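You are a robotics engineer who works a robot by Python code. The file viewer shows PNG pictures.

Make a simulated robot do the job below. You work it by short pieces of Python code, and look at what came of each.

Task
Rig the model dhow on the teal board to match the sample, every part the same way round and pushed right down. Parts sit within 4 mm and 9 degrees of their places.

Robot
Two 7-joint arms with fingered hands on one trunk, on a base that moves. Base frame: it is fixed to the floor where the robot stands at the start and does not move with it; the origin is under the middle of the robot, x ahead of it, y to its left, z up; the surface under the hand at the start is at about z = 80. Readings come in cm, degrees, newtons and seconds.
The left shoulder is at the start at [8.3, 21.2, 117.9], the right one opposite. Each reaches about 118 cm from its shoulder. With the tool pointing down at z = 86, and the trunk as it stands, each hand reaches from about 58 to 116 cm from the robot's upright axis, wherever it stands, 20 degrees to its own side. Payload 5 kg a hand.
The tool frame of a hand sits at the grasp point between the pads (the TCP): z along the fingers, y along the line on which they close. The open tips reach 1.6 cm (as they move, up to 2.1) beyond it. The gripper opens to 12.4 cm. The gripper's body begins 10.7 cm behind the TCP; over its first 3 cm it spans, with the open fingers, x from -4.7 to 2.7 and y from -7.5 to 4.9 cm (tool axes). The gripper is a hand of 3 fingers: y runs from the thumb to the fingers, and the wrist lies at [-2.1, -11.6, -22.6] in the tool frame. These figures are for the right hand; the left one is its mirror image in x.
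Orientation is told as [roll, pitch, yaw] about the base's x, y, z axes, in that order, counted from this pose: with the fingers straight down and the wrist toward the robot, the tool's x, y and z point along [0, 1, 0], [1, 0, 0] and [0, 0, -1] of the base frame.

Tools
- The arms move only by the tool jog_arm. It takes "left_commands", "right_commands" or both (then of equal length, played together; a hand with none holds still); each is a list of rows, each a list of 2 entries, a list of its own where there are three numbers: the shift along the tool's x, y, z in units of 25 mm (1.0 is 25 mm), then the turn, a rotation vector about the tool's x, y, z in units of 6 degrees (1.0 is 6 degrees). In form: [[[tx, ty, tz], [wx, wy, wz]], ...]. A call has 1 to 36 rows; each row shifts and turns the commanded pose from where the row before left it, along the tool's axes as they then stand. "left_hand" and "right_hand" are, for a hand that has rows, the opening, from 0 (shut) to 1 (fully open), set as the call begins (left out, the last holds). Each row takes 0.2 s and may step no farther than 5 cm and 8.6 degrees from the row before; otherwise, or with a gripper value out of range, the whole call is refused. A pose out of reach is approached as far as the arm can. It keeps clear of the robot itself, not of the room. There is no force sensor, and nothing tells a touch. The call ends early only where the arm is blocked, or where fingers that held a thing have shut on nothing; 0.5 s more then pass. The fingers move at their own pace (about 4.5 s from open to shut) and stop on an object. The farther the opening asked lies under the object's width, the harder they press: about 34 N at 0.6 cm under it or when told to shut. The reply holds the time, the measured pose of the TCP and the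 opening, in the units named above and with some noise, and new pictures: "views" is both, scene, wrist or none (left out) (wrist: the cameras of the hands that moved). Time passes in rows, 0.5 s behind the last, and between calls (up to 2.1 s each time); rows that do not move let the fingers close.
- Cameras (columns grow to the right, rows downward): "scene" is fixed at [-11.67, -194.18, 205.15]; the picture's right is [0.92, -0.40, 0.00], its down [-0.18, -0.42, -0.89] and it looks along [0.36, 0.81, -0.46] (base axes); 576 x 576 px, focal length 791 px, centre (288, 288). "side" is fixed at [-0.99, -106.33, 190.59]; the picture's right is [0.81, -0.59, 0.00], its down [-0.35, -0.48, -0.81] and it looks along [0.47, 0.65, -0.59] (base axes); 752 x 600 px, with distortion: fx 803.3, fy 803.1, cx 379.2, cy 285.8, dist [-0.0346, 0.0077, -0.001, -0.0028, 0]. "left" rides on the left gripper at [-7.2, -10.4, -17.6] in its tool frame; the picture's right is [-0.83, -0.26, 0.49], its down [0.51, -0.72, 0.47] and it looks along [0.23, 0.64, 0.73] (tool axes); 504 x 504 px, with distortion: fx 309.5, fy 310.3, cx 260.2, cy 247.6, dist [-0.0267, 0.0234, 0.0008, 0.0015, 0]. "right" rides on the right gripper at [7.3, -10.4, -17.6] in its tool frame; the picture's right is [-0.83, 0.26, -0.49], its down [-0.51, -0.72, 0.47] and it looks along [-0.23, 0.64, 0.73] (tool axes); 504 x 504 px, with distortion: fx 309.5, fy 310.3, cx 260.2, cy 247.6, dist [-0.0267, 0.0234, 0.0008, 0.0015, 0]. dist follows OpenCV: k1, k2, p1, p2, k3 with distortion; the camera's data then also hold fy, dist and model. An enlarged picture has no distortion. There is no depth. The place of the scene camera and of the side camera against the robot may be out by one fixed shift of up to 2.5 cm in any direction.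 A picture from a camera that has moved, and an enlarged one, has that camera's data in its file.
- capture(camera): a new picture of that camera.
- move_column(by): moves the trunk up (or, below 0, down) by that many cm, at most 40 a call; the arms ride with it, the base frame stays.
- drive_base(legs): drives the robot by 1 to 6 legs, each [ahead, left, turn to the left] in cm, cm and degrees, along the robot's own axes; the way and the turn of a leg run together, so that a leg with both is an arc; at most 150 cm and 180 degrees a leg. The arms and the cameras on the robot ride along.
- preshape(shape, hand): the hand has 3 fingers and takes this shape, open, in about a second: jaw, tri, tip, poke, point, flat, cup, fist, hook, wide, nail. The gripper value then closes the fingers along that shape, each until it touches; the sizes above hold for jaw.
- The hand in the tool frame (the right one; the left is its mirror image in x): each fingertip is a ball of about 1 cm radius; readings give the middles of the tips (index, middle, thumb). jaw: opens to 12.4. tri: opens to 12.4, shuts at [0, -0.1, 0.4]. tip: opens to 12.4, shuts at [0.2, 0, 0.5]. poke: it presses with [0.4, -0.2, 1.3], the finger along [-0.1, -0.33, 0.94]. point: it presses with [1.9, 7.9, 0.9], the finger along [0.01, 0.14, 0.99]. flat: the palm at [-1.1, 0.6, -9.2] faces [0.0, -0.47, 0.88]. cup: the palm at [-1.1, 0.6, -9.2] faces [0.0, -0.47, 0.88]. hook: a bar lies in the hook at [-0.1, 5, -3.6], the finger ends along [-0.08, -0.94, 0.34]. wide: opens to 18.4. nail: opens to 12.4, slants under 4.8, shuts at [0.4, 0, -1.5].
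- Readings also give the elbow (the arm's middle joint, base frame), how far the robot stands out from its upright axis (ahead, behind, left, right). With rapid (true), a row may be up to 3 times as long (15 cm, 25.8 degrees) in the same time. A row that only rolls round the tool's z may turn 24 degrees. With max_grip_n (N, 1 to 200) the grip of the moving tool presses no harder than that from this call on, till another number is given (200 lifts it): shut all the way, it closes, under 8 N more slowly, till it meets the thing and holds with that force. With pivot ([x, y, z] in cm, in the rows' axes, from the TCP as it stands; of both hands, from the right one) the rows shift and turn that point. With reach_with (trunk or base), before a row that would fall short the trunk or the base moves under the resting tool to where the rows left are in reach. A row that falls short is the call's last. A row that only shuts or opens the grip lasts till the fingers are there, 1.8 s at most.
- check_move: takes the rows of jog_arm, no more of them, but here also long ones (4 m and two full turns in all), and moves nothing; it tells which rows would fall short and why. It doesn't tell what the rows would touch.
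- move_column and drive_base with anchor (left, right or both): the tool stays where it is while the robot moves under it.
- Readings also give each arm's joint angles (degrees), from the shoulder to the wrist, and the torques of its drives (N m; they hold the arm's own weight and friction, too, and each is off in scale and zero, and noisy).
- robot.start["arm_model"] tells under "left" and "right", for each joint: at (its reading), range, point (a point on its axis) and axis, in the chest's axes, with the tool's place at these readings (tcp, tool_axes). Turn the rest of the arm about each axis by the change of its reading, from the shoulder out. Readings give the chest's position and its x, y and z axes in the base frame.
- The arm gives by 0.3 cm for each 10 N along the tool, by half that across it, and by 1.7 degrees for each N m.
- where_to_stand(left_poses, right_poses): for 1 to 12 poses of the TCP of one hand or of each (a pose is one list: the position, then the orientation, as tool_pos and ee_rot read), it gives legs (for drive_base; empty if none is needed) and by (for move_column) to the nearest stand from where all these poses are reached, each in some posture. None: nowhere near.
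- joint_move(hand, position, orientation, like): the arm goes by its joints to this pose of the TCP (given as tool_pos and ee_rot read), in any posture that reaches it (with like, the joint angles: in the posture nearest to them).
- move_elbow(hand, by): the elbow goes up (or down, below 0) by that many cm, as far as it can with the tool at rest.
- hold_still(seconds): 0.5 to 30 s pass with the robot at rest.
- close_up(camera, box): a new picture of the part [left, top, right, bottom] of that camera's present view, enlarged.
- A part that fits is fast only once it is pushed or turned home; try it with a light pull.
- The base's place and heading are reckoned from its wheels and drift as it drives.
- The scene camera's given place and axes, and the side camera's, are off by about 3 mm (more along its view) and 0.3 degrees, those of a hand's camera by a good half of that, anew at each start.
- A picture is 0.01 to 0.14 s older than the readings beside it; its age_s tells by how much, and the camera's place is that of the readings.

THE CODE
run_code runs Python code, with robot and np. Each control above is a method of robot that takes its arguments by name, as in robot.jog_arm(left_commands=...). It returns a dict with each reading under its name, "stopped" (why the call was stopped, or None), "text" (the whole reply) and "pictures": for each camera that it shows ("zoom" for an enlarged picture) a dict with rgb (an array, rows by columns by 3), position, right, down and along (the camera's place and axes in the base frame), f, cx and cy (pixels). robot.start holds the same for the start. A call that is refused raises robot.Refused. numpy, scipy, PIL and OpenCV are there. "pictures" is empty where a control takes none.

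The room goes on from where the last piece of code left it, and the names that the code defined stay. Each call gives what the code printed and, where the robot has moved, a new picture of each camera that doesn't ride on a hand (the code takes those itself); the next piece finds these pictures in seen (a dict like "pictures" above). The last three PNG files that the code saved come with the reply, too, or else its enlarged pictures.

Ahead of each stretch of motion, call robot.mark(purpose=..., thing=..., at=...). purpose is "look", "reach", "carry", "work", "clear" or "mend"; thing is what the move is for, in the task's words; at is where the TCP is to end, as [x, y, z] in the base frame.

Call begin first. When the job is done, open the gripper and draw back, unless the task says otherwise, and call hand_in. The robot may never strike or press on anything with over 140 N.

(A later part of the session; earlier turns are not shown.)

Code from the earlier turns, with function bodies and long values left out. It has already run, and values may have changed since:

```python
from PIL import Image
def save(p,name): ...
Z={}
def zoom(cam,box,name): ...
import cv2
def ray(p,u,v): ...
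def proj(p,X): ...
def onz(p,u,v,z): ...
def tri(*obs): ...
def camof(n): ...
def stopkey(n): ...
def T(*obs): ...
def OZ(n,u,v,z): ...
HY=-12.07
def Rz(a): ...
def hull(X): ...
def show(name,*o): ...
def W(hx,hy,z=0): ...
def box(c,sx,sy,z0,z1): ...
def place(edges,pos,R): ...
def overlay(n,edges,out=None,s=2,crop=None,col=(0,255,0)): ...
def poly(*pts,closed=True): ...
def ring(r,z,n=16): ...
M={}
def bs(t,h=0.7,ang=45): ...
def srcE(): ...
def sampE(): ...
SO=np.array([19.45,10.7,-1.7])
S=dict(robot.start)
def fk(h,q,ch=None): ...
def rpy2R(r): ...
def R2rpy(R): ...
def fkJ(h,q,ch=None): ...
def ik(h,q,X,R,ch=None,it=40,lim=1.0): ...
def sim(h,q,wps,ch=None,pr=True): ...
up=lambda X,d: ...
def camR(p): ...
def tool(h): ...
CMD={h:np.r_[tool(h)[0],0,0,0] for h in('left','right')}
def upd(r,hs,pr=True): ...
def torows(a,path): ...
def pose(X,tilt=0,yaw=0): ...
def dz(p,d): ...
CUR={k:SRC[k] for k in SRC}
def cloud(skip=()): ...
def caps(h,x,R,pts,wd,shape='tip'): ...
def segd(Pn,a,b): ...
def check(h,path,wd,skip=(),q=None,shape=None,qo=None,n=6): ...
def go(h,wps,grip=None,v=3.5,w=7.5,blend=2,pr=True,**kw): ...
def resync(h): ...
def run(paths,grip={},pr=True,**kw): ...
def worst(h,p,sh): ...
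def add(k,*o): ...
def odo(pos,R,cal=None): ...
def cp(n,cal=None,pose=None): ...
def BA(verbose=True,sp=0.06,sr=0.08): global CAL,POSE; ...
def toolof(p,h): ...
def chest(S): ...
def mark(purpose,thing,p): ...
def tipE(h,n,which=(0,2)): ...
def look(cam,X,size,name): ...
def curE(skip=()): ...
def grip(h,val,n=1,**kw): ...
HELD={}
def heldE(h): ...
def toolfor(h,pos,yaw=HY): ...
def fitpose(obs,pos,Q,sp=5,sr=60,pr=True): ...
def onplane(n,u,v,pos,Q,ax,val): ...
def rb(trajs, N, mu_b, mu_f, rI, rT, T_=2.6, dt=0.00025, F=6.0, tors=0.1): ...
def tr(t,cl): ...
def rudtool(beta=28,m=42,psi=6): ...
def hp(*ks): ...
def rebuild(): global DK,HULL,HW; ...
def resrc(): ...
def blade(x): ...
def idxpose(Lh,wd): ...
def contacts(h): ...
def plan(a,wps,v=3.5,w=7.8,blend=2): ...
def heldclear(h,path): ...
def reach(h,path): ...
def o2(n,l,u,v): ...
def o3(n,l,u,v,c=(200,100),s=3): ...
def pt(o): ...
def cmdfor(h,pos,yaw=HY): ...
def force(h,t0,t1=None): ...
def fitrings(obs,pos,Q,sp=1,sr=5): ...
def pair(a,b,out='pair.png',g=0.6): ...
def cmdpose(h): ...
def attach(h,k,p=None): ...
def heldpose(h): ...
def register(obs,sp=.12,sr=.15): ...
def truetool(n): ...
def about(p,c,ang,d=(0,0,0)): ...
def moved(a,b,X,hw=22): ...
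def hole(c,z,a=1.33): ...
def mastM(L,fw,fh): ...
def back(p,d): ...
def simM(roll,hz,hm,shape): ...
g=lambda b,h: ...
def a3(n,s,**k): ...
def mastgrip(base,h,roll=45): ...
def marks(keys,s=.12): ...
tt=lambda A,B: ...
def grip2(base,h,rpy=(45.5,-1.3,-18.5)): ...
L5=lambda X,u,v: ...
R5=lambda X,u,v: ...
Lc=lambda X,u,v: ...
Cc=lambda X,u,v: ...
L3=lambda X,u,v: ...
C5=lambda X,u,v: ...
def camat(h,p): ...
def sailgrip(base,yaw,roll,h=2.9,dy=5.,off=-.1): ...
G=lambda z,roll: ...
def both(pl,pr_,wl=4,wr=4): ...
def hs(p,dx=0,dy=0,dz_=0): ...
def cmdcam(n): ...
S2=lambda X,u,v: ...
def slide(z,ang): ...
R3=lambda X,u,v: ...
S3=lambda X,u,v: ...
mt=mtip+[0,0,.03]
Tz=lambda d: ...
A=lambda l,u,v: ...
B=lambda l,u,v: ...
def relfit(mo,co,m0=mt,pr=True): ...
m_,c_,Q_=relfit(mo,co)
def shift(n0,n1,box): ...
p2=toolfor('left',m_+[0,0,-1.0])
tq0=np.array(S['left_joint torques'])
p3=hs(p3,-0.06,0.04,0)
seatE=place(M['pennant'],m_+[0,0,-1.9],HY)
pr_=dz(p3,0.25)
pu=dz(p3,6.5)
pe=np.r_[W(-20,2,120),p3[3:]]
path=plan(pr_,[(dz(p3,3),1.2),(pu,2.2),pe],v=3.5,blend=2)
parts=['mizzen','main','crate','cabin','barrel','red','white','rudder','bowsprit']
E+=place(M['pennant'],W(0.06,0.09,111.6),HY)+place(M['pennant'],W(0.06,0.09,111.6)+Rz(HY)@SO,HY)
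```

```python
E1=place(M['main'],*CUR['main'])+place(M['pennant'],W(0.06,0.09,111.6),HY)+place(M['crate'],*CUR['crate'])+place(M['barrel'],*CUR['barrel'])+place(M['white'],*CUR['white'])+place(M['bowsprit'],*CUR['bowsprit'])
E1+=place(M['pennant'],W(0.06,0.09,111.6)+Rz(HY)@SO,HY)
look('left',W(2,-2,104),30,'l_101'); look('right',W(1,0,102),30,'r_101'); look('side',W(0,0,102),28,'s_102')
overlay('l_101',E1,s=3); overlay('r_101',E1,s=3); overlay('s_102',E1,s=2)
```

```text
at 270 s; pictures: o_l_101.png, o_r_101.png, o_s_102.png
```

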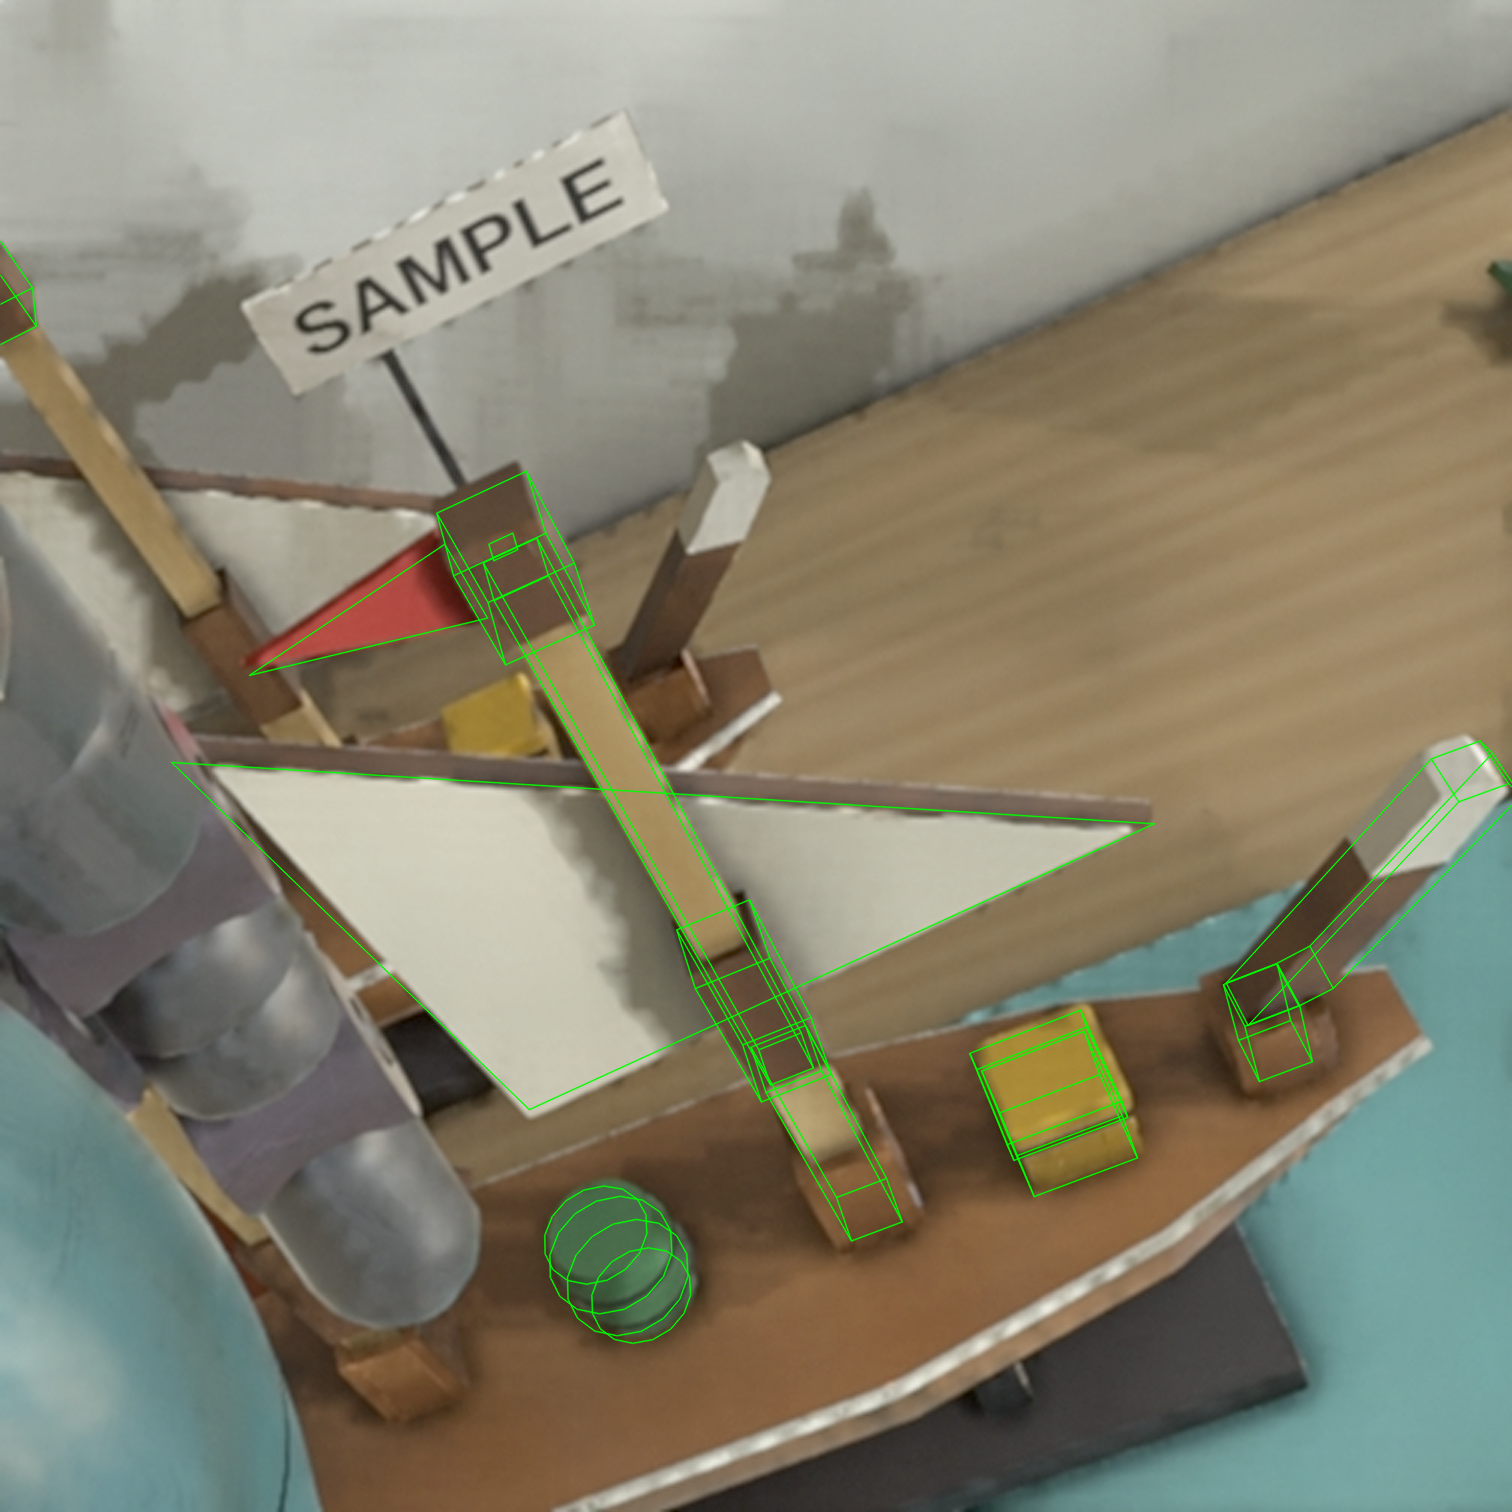

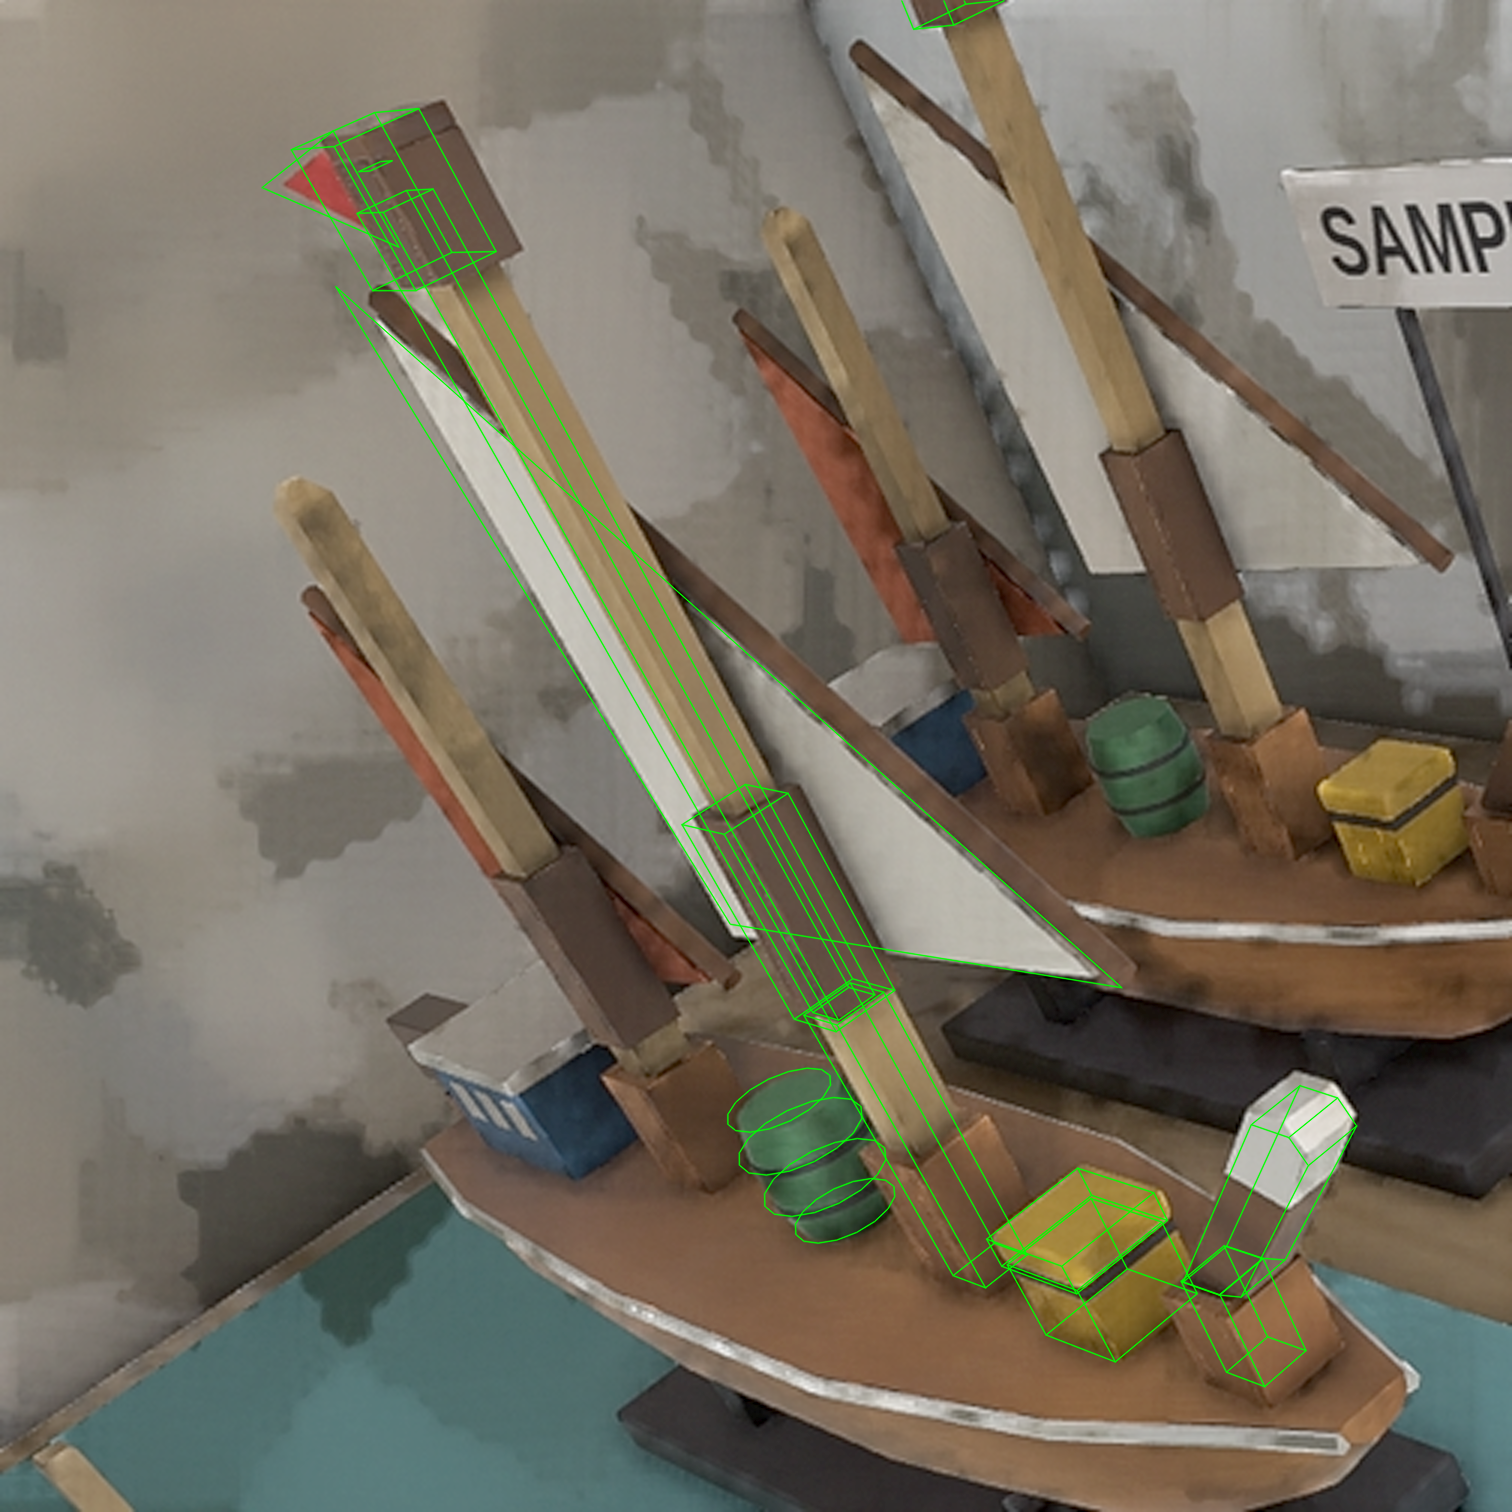

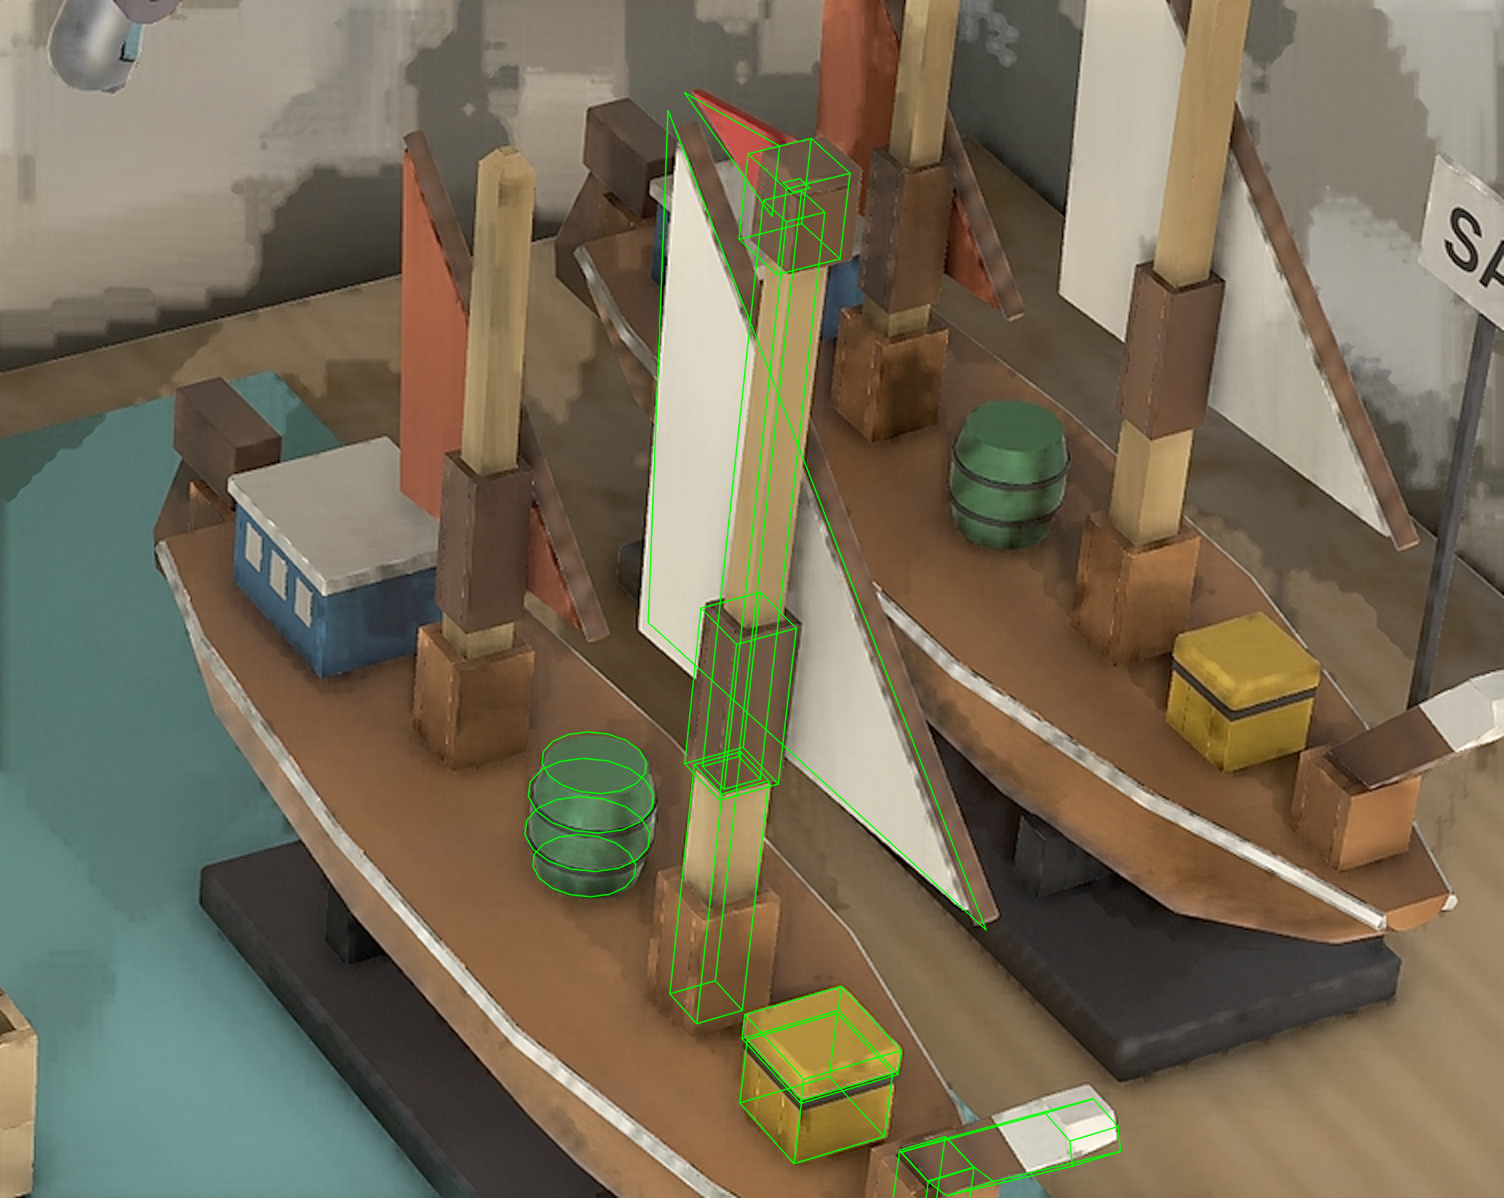

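```python
f3=lambda n,X,u,v:o3(n,X,u,v,(0,0),3)
a=.82
obs=[f3('r_101',(a,-a,2.3),441,99),f3('r_101',(a,-a,0),519,248),f3('l_101',(a,-a,2.3),519,467),f3('l_101',(0,4.9,1.45),243,668),
     o2('s_102',(a,-a,2.3),862,170),o2('s_102',(a,a,2.3),822,136),o2('s_102',(a,-a,0),851,257),o2('s_102',(0,4.9,1.45),692,92)]
p,Q=fitpose(obs,W(0.06,0.09,111.6),HY,sp=1,sr=3); print(hull(p)-[0.06,0.09,111.6], S['left_width'],S['right_width'])
```

```text
shift [ 0.42  0.01 -0.13] turn [ 0.28 -0.33  1.1 ] sd [0.09 0.07 0.06 1.02 2.01 1.19] px [2.1 1.  1.7 0.8 0.1 0.4 0.5 0.6]
[ 0.41  0.1  -0.13] 4.2 4.13
at 270 s; pictures: none, as the robot has not moved
```

```python
def rect(n,c,ax,w=3.0,z0=88,z1=116,s=40):
    """resample picture on the upright plane through c facing the camera"""
    q=cp(n); dv=c-q['position']; dv[2]=0; dv/=np.linalg.norm(dv); e=np.array([dv[1],-dv[0],0])
    u=np.arange(-w,w,1/s); z=np.arange(z1,z0,-1/s); U,Zz=np.meshgrid(u,z)
    X=np.r_[c[:2],0]+U[...,None]*e+Zz[...,None]*np.array([0,0,1.])
    uv=proj(q,X.reshape(-1,3)).reshape(*U.shape,2).astype(np.float32)
    im=cv2.remap(np.asarray(q['rgb']).astype(np.uint8),uv[...,0],uv[...,1],cv2.INTER_CUBIC); im=(255*(im/255.)**0.65).astype(np.uint8)
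    im[::4,int(w*s)]=(0,255,0); print(n,'across (hull)',np.round(Rz(-HY)@e,2)); return im
c0=W(0.06,0.09,0); c1=c0+Rz(HY)@SO
look('side',W(10,5,102),34,'s_103'); look('right',W(8,4,102),34,'r_103'); look('scene',W(0,0,102),30,'c_103')
Image.fromarray(np.hstack([rect('s_103',c0,0),rect('s_103',c1,0),rect('r_103',c0,0),rect('r_103',c1,0),rect('c_103',c0,0),rect('l_101',c0,0)])).save('a.png')
names=[n for n in Z if n.startswith('s_') and n[2:].isdigit() and 70<=int(n[2:])<=99]
ims=[]
for n in names:
    q=cp(n); u,v=proj(q,mt)
    if 10<u<740 and 10<v<590:
        im=np.ascontiguousarray(rect(n,c0,0,w=1.5,z0=109,z1=115,s=50)); cv2.putText(im,n,(3,15),0,.5,(255,255,0),1); ims.append(im)
while len(ims)%9: ims.append(ims[0]*0)
Image.fromarray(np.vstack([np.hstack(ims[i:i+9]) for i in range(0,len(ims),9)])).save('b.png')
```

```text
s_103 across (hull) [ 0.82 -0.57  0.  ]
s_103 across (hull) [ 0.79 -0.62  0.  ]
r_103 across (hull) [ 0.92 -0.4   0.  ]
r_103 across (hull) [ 0.83 -0.56  0.  ]
c_103 across (hull) [ 0.95 -0.32  0.  ]
l_101 across (hull) [ 0.14 -0.99  0.  ]
s_77 across (hull) [ 0.82 -0.57  0.  ]
s_78 across (hull) [ 0.82 -0.57  0.  ]
s_79 across (hull) [ 0.82 -0.57  0.  ]
s_80 across (hull) [ 0.82 -0.57  0.  ]
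s_81 across (hull) [ 0.82 -0.57  0.  ]
s_84 across (hull) [ 0.82 -0.57  0.  ]
s_85 across (hull) [ 0.82 -0.57  0.  ]
s_87 across (hull) [ 0.82 -0.57  0.  ]
s_90 across (hull) [ 0.82 -0.57  0.  ]
s_91 across (hull) [ 0.82 -0.57  0.  ]
s_93 across (hull) [ 0.82 -0.57  0.  ]
s_94 across (hull) [ 0.82 -0.57  0.  ]
s_96 across (hull) [ 0.82 -0.57  0.  ]
s_97 across (hull) [ 0.82 -0.57  0.  ]
s_98 across (hull) [ 0.82 -0.57  0.  ]
s_99 across (hull) [ 0.82 -0.57  0.  ]
at 270 s; pictures: c_103.png, a.png, b.png
```

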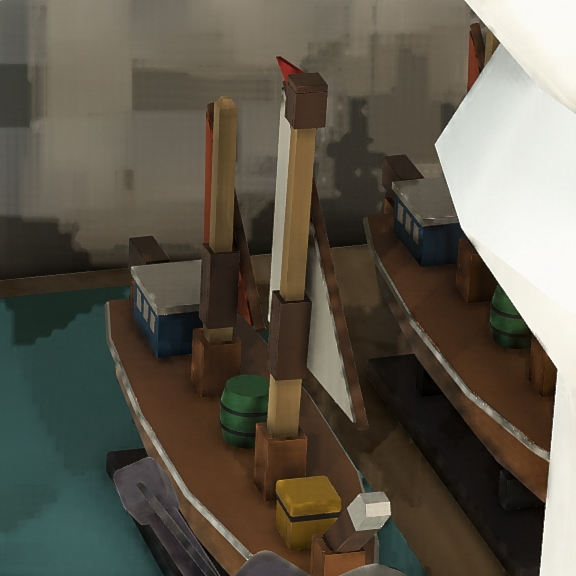

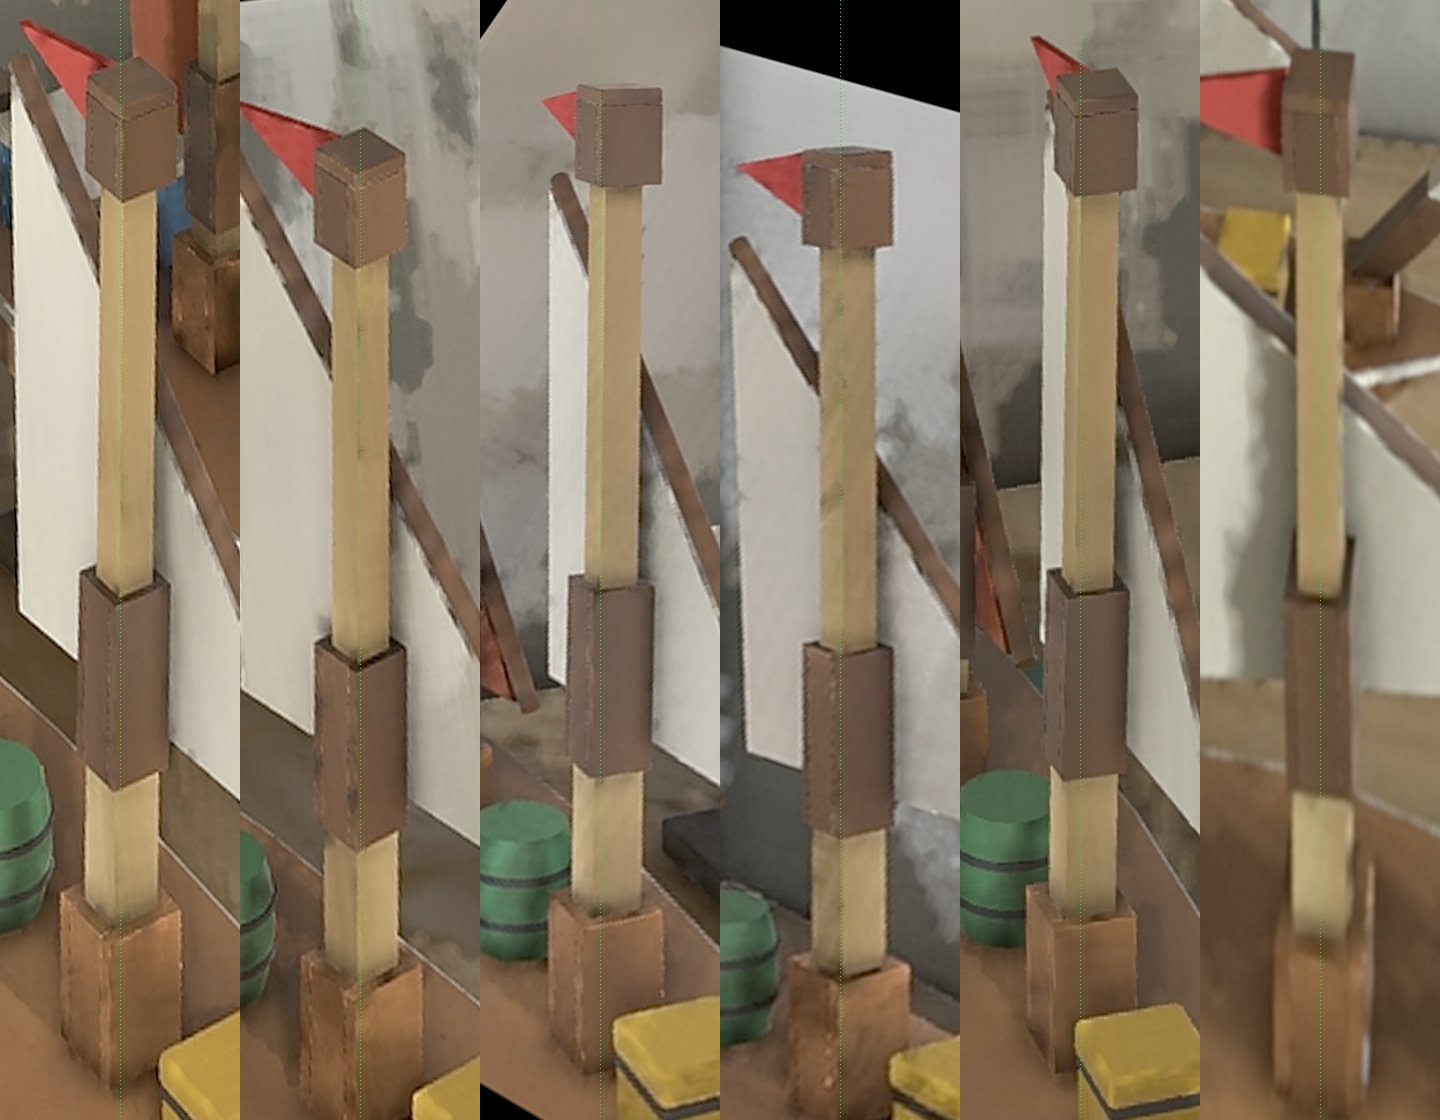

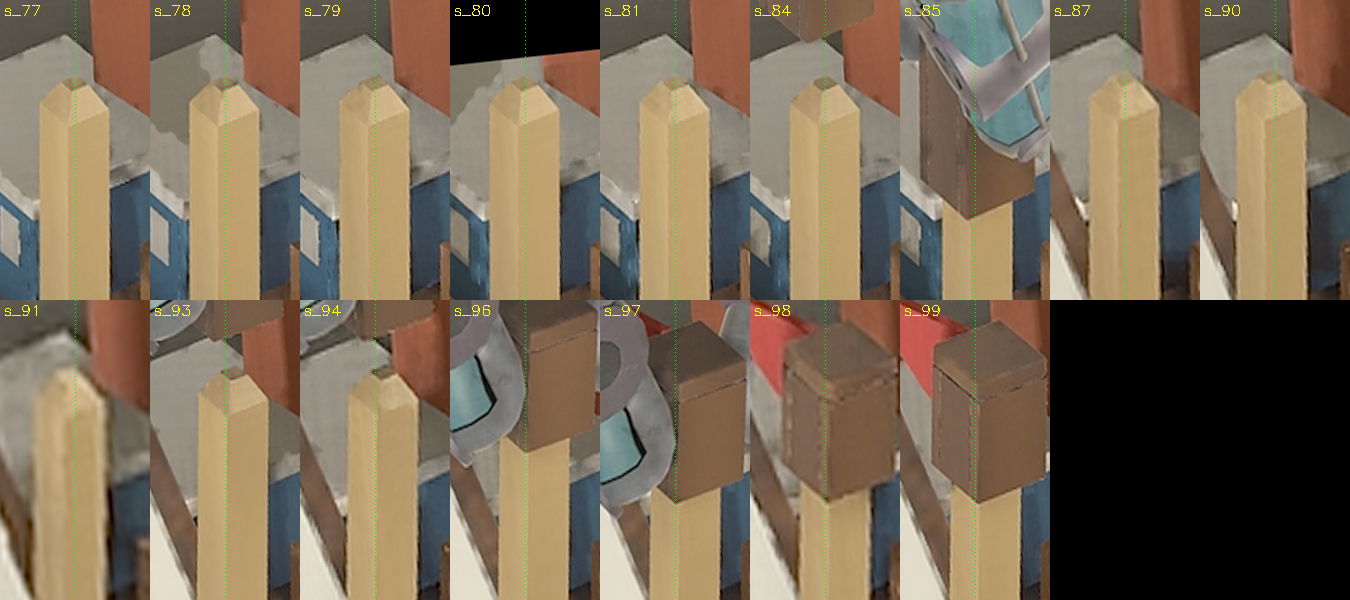

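```python
Am=np.array([[.82,-.57],[.92,-.4],[.95,-.32],[.14,-.99]]); off=np.linalg.lstsq(Am,[.27,.33,.375,-.15],rcond=None)[0]; print('cap off',off)
path=plan(CMD['left'],[dz(pr_,5.5),(dz(pr_,2.5),1.8),(pr_,0.8)],v=3.5,blend=2)
check('left',path,4.2)
if reach('left',path):
    mark('mend','pennant',pr_)
    run({'left':path})
    look('side',mt,12,'s_104'); look('right',mt,10,'r_104'); look('scene',mt,12,'c_104')
```

```text
cap off [0.46 0.21]
rows 13 ikerr 0.02 q [139  35 -99  78  85 -61  42] elb [ 47.  18. 130.] [('pennant', (1.1, 'thumb', 9)), ('main', (1.3, 'thumb', 10)), ('white', (5.0, 'idx', 12)), ('wall', (9.5, 'elbow', 0)), ('mizzen', (11.7, 'mid', 12)), ('sample', (14.8, 'mid', 12))]
every row is in reach
left stopped None t 273.3 cmd [ 93.21 -15.09 112.8   -6.07  -0.99  -6.57] 
  cam-tool [ 93.45 -15.23 113.01] [-6.35 -1.19 -6.32] read [93.36, -14.82, 112.93] [-6.2, -1.0, -6.6] 
  w 4.2 tips [[-0.13, 3.03, 0.47], [1.14, -0.53, -5.7], [-0.01, -3.06, 0.3]] 
  q [138.8, 35.0, -97.8, 77.8, 84.0, -61.7, 42.3] tq [44.57, -1.11, 18.53, -5.44, -0.44, 1.4, -0.06] elbow [47.03, 18.34, 130.17] hy 23.4 chest [5.92, -27.33, 118.94]
at 273 s; pictures: scene, side, s_104.png, r_104.png, c_104.png
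```

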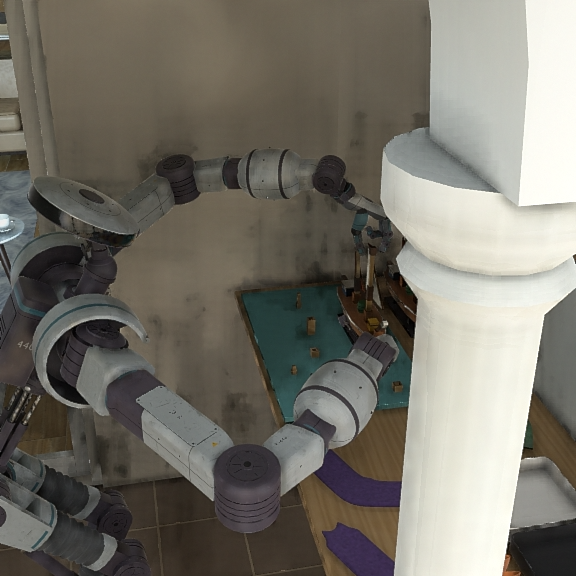

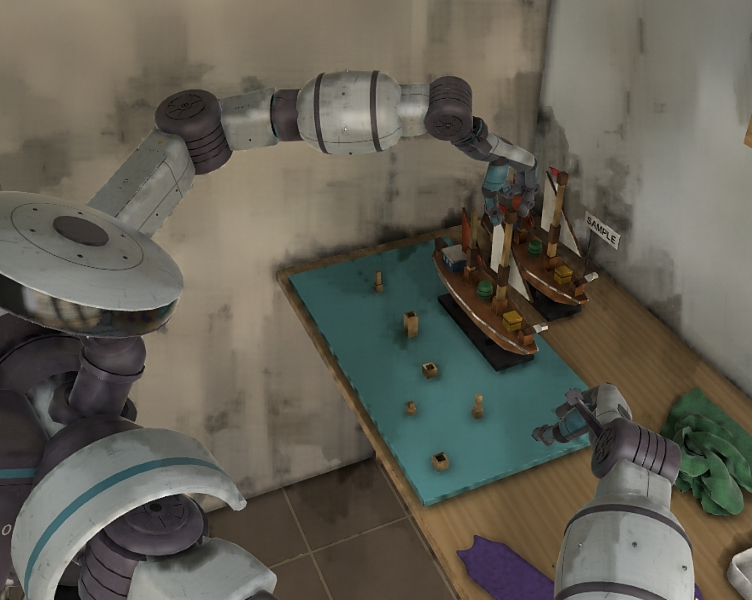

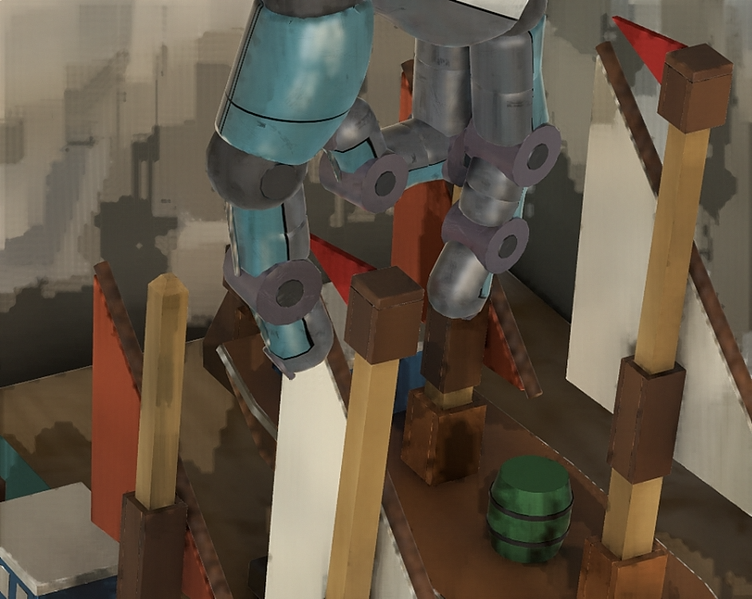

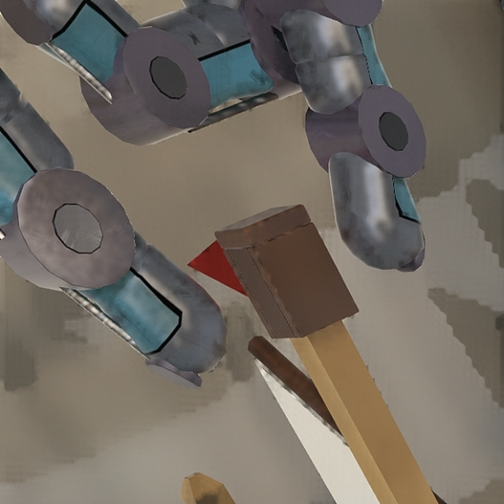

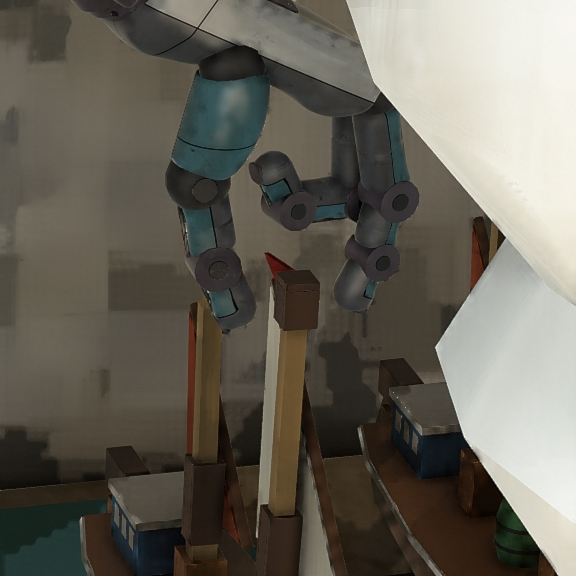

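```python
tq0=np.array(S['left_joint torques'])
pq=hs(pr_,-0.95,-0.42,0.1)
mark('mend','pennant',pq)
grip('left',0,1,max_grip_n=9)
assert S['left_width']<1.9
go('left',[(pq,0.25)],blend=1)
print('F',Rz(-HY)@force('left',tq0))
def lean(i):
    look('side',W(0,0,102),28,'s_%d'%i); look('right',W(0,0,102),30,'r_%d'%i); look('scene',W(0,0,102),30,'c_%d'%i)
    Image.fromarray(np.hstack([rect(n,c0,0,w=2.5) for n in ['s_103','s_%d'%i,'r_103','r_%d'%i,'c_103','c_%d'%i]])).save('a.png')
lean(105)
```

```text
left stopped None t 275.6 cmd [ 93.21 -15.09 112.8   -6.07  -0.99  -6.57] 
  cam-tool [ 93.45 -15.22 113.04] [-6.34 -1.21 -6.32] read [93.36, -14.81, 112.94] [-6.2, -1.1, -6.4] 
  w 1.47 tips [[-0.31, 1.5, 0.5], [1.18, -0.47, -6.54], [0.07, -1.65, 0.36]] 
  q [138.8, 35.0, -97.8, 77.8, 84.0, -61.7, 42.3] tq [44.66, -4.2, 19.85, -5.86, -0.27, 1.37, -0.09] elbow [47.03, 18.34, 130.17] hy 23.4 chest [5.92, -27.33, 118.94]
left stopped None t 277.1 cmd [ 92.19 -15.31 112.9   -6.07  -0.99  -6.57] 
  cam-tool [ 92.39 -15.45 113.12] [-6.3  -1.29 -6.28] read [92.36, -15.05, 113.08] [-6.2, -1.1, -6.4] 
  w 1.47 tips [[-0.31, 1.5, 0.5], [1.12, -0.24, -7.11], [0.07, -1.65, 0.36]] 
  q [139.1, 35.8, -97.7, 79.9, 83.3, -62.1, 43.8] tq [44.98, -3.07, 18.49, -5.78, -0.14, 1.09, -0.03] elbow [46.87, 18.84, 130.14] hy 23.9 chest [5.94, -27.32, 118.94]
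F [ 1.22  0.62 -0.13]
s_103 across (hull) [ 0.82 -0.57  0.  ]
s_105 across (hull) [ 0.82 -0.57  0.  ]
r_103 across (hull) [ 0.92 -0.4   0.  ]
r_105 across (hull) [ 0.92 -0.4   0.  ]
c_103 across (hull) [ 0.95 -0.32  0.  ]
c_105 across (hull) [ 0.95 -0.32  0.  ]
at 277 s; pictures: scene, side, r_105.png, c_105.png, a.png
```

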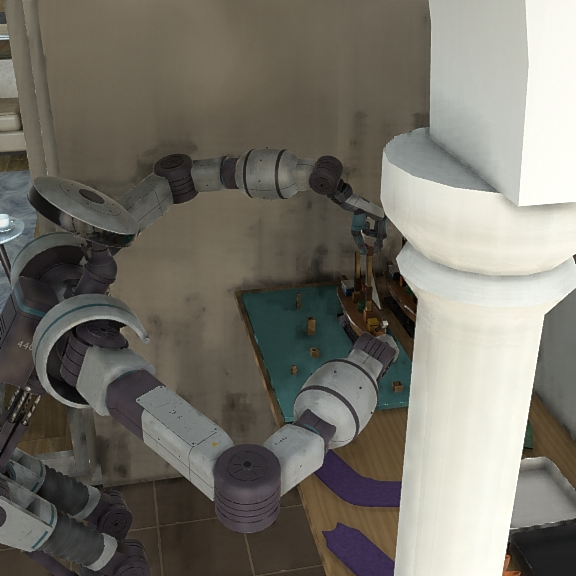

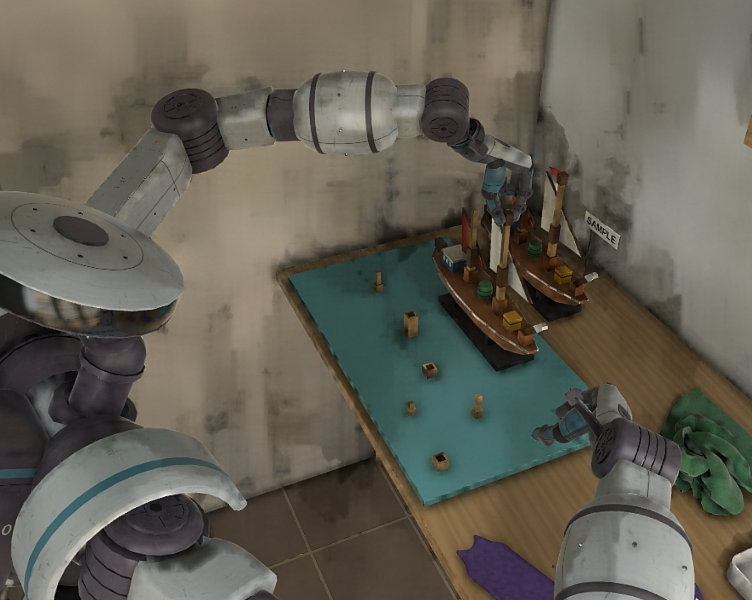

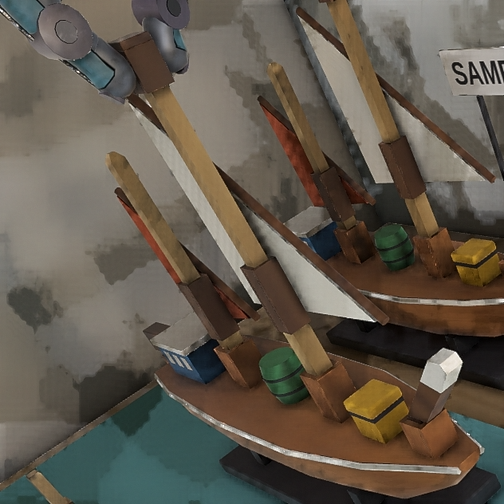

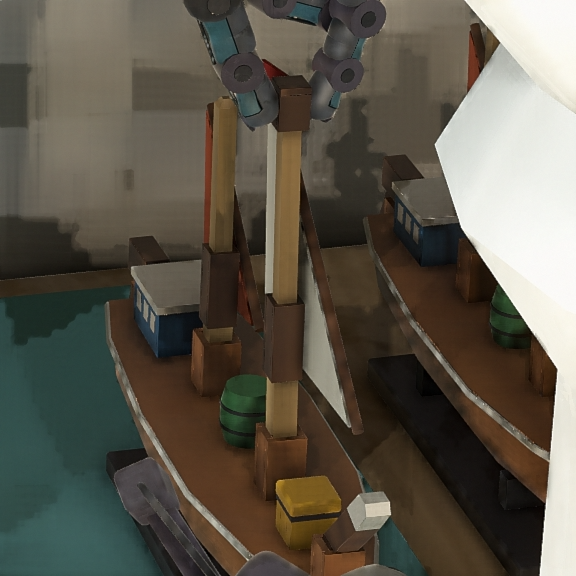

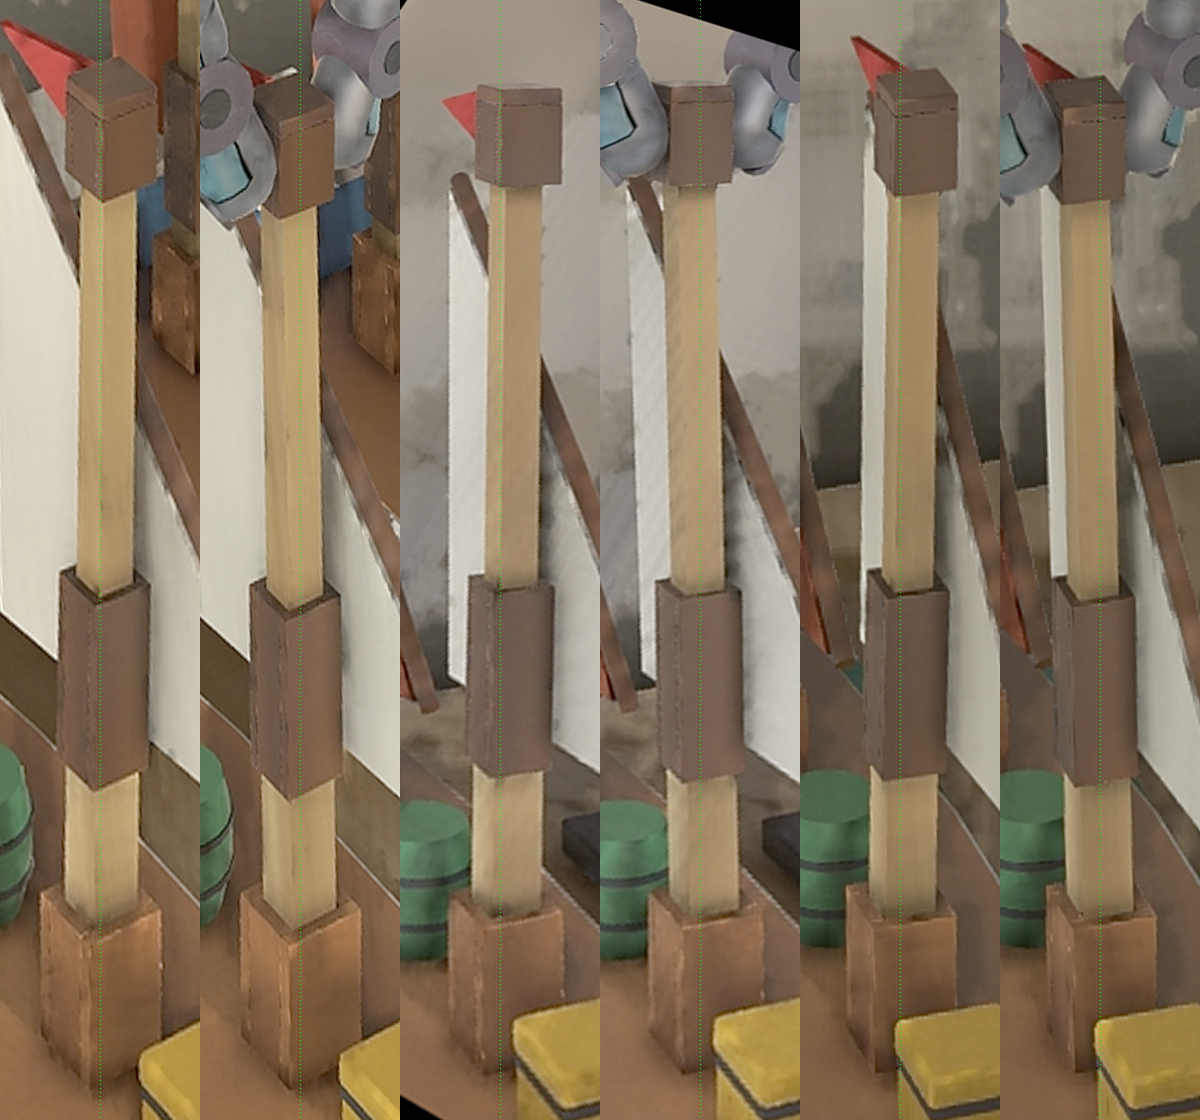

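```python
tq0=np.array(S['left_joint torques'])
pv=hs(pq,0.42,0.12,0); pw=dz(pv,-0.5)
mark('work','pennant',pw)
go('left',[(pv,0.2),(pw,0.25)],blend=1)
print('F',Rz(-HY)@force('left',tq0))
px=dz(pw,0.25)
mark('clear','pennant',px)
run({'left':np.array([px]*5)},{'left':3.8/12})
lean(106)
```

```text
left stopped None t 278.4 cmd [ 92.63 -15.28 112.4   -6.07  -0.99  -6.57] 
  cam-tool [ 92.8  -15.43 112.95] [-6.29 -1.19 -6.36] read [92.71, -15.09, 112.84] [-6.2, -1.2, -6.4] 
  w 1.47 tips [[-0.31, 1.5, 0.5], [1.12, -0.24, -7.11], [0.07, -1.65, 0.36]] 
  q [138.7, 35.5, -97.5, 79.2, 83.3, -62.0, 43.4] tq [40.55, -2.34, 16.52, -4.19, -0.18, 0.82, -0.27] elbow [47.25, 18.68, 129.93] hy 23.8 chest [5.87, -27.33, 118.95]
F [-0.54  0.1   4.71]
left stopped None t 279.9 cmd [ 92.63 -15.28 112.65  -6.07  -0.99  -6.57] 
  cam-tool [ 92.74 -15.45 112.94] [-6.24 -1.04 -6.37] read [92.75, -15.11, 112.82] [-6.2, -1.1, -6.4] 
  w 3.98 tips [[-0.16, 2.92, 0.47], [1.37, -0.3, -6.13], [-0.05, -3.04, 0.28]] 
  q [138.6, 35.4, -97.4, 79.1, 83.3, -62.1, 43.3] tq [45.01, -3.34, 18.36, -5.74, -0.44, 1.27, -0.07] elbow [47.25, 18.68, 129.93] hy 23.8 chest [5.92, -27.33, 118.94]
s_103 across (hull) [ 0.82 -0.57  0.  ]
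s_106 across (hull) [ 0.82 -0.57  0.  ]
r_103 across (hull) [ 0.92 -0.4   0.  ]
r_106 across (hull) [ 0.92 -0.4   0.  ]
c_103 across (hull) [ 0.95 -0.32  0.  ]
c_106 across (hull) [ 0.95 -0.32  0.  ]
at 280 s; pictures: scene, side, r_106.png, c_106.png, a.png
```

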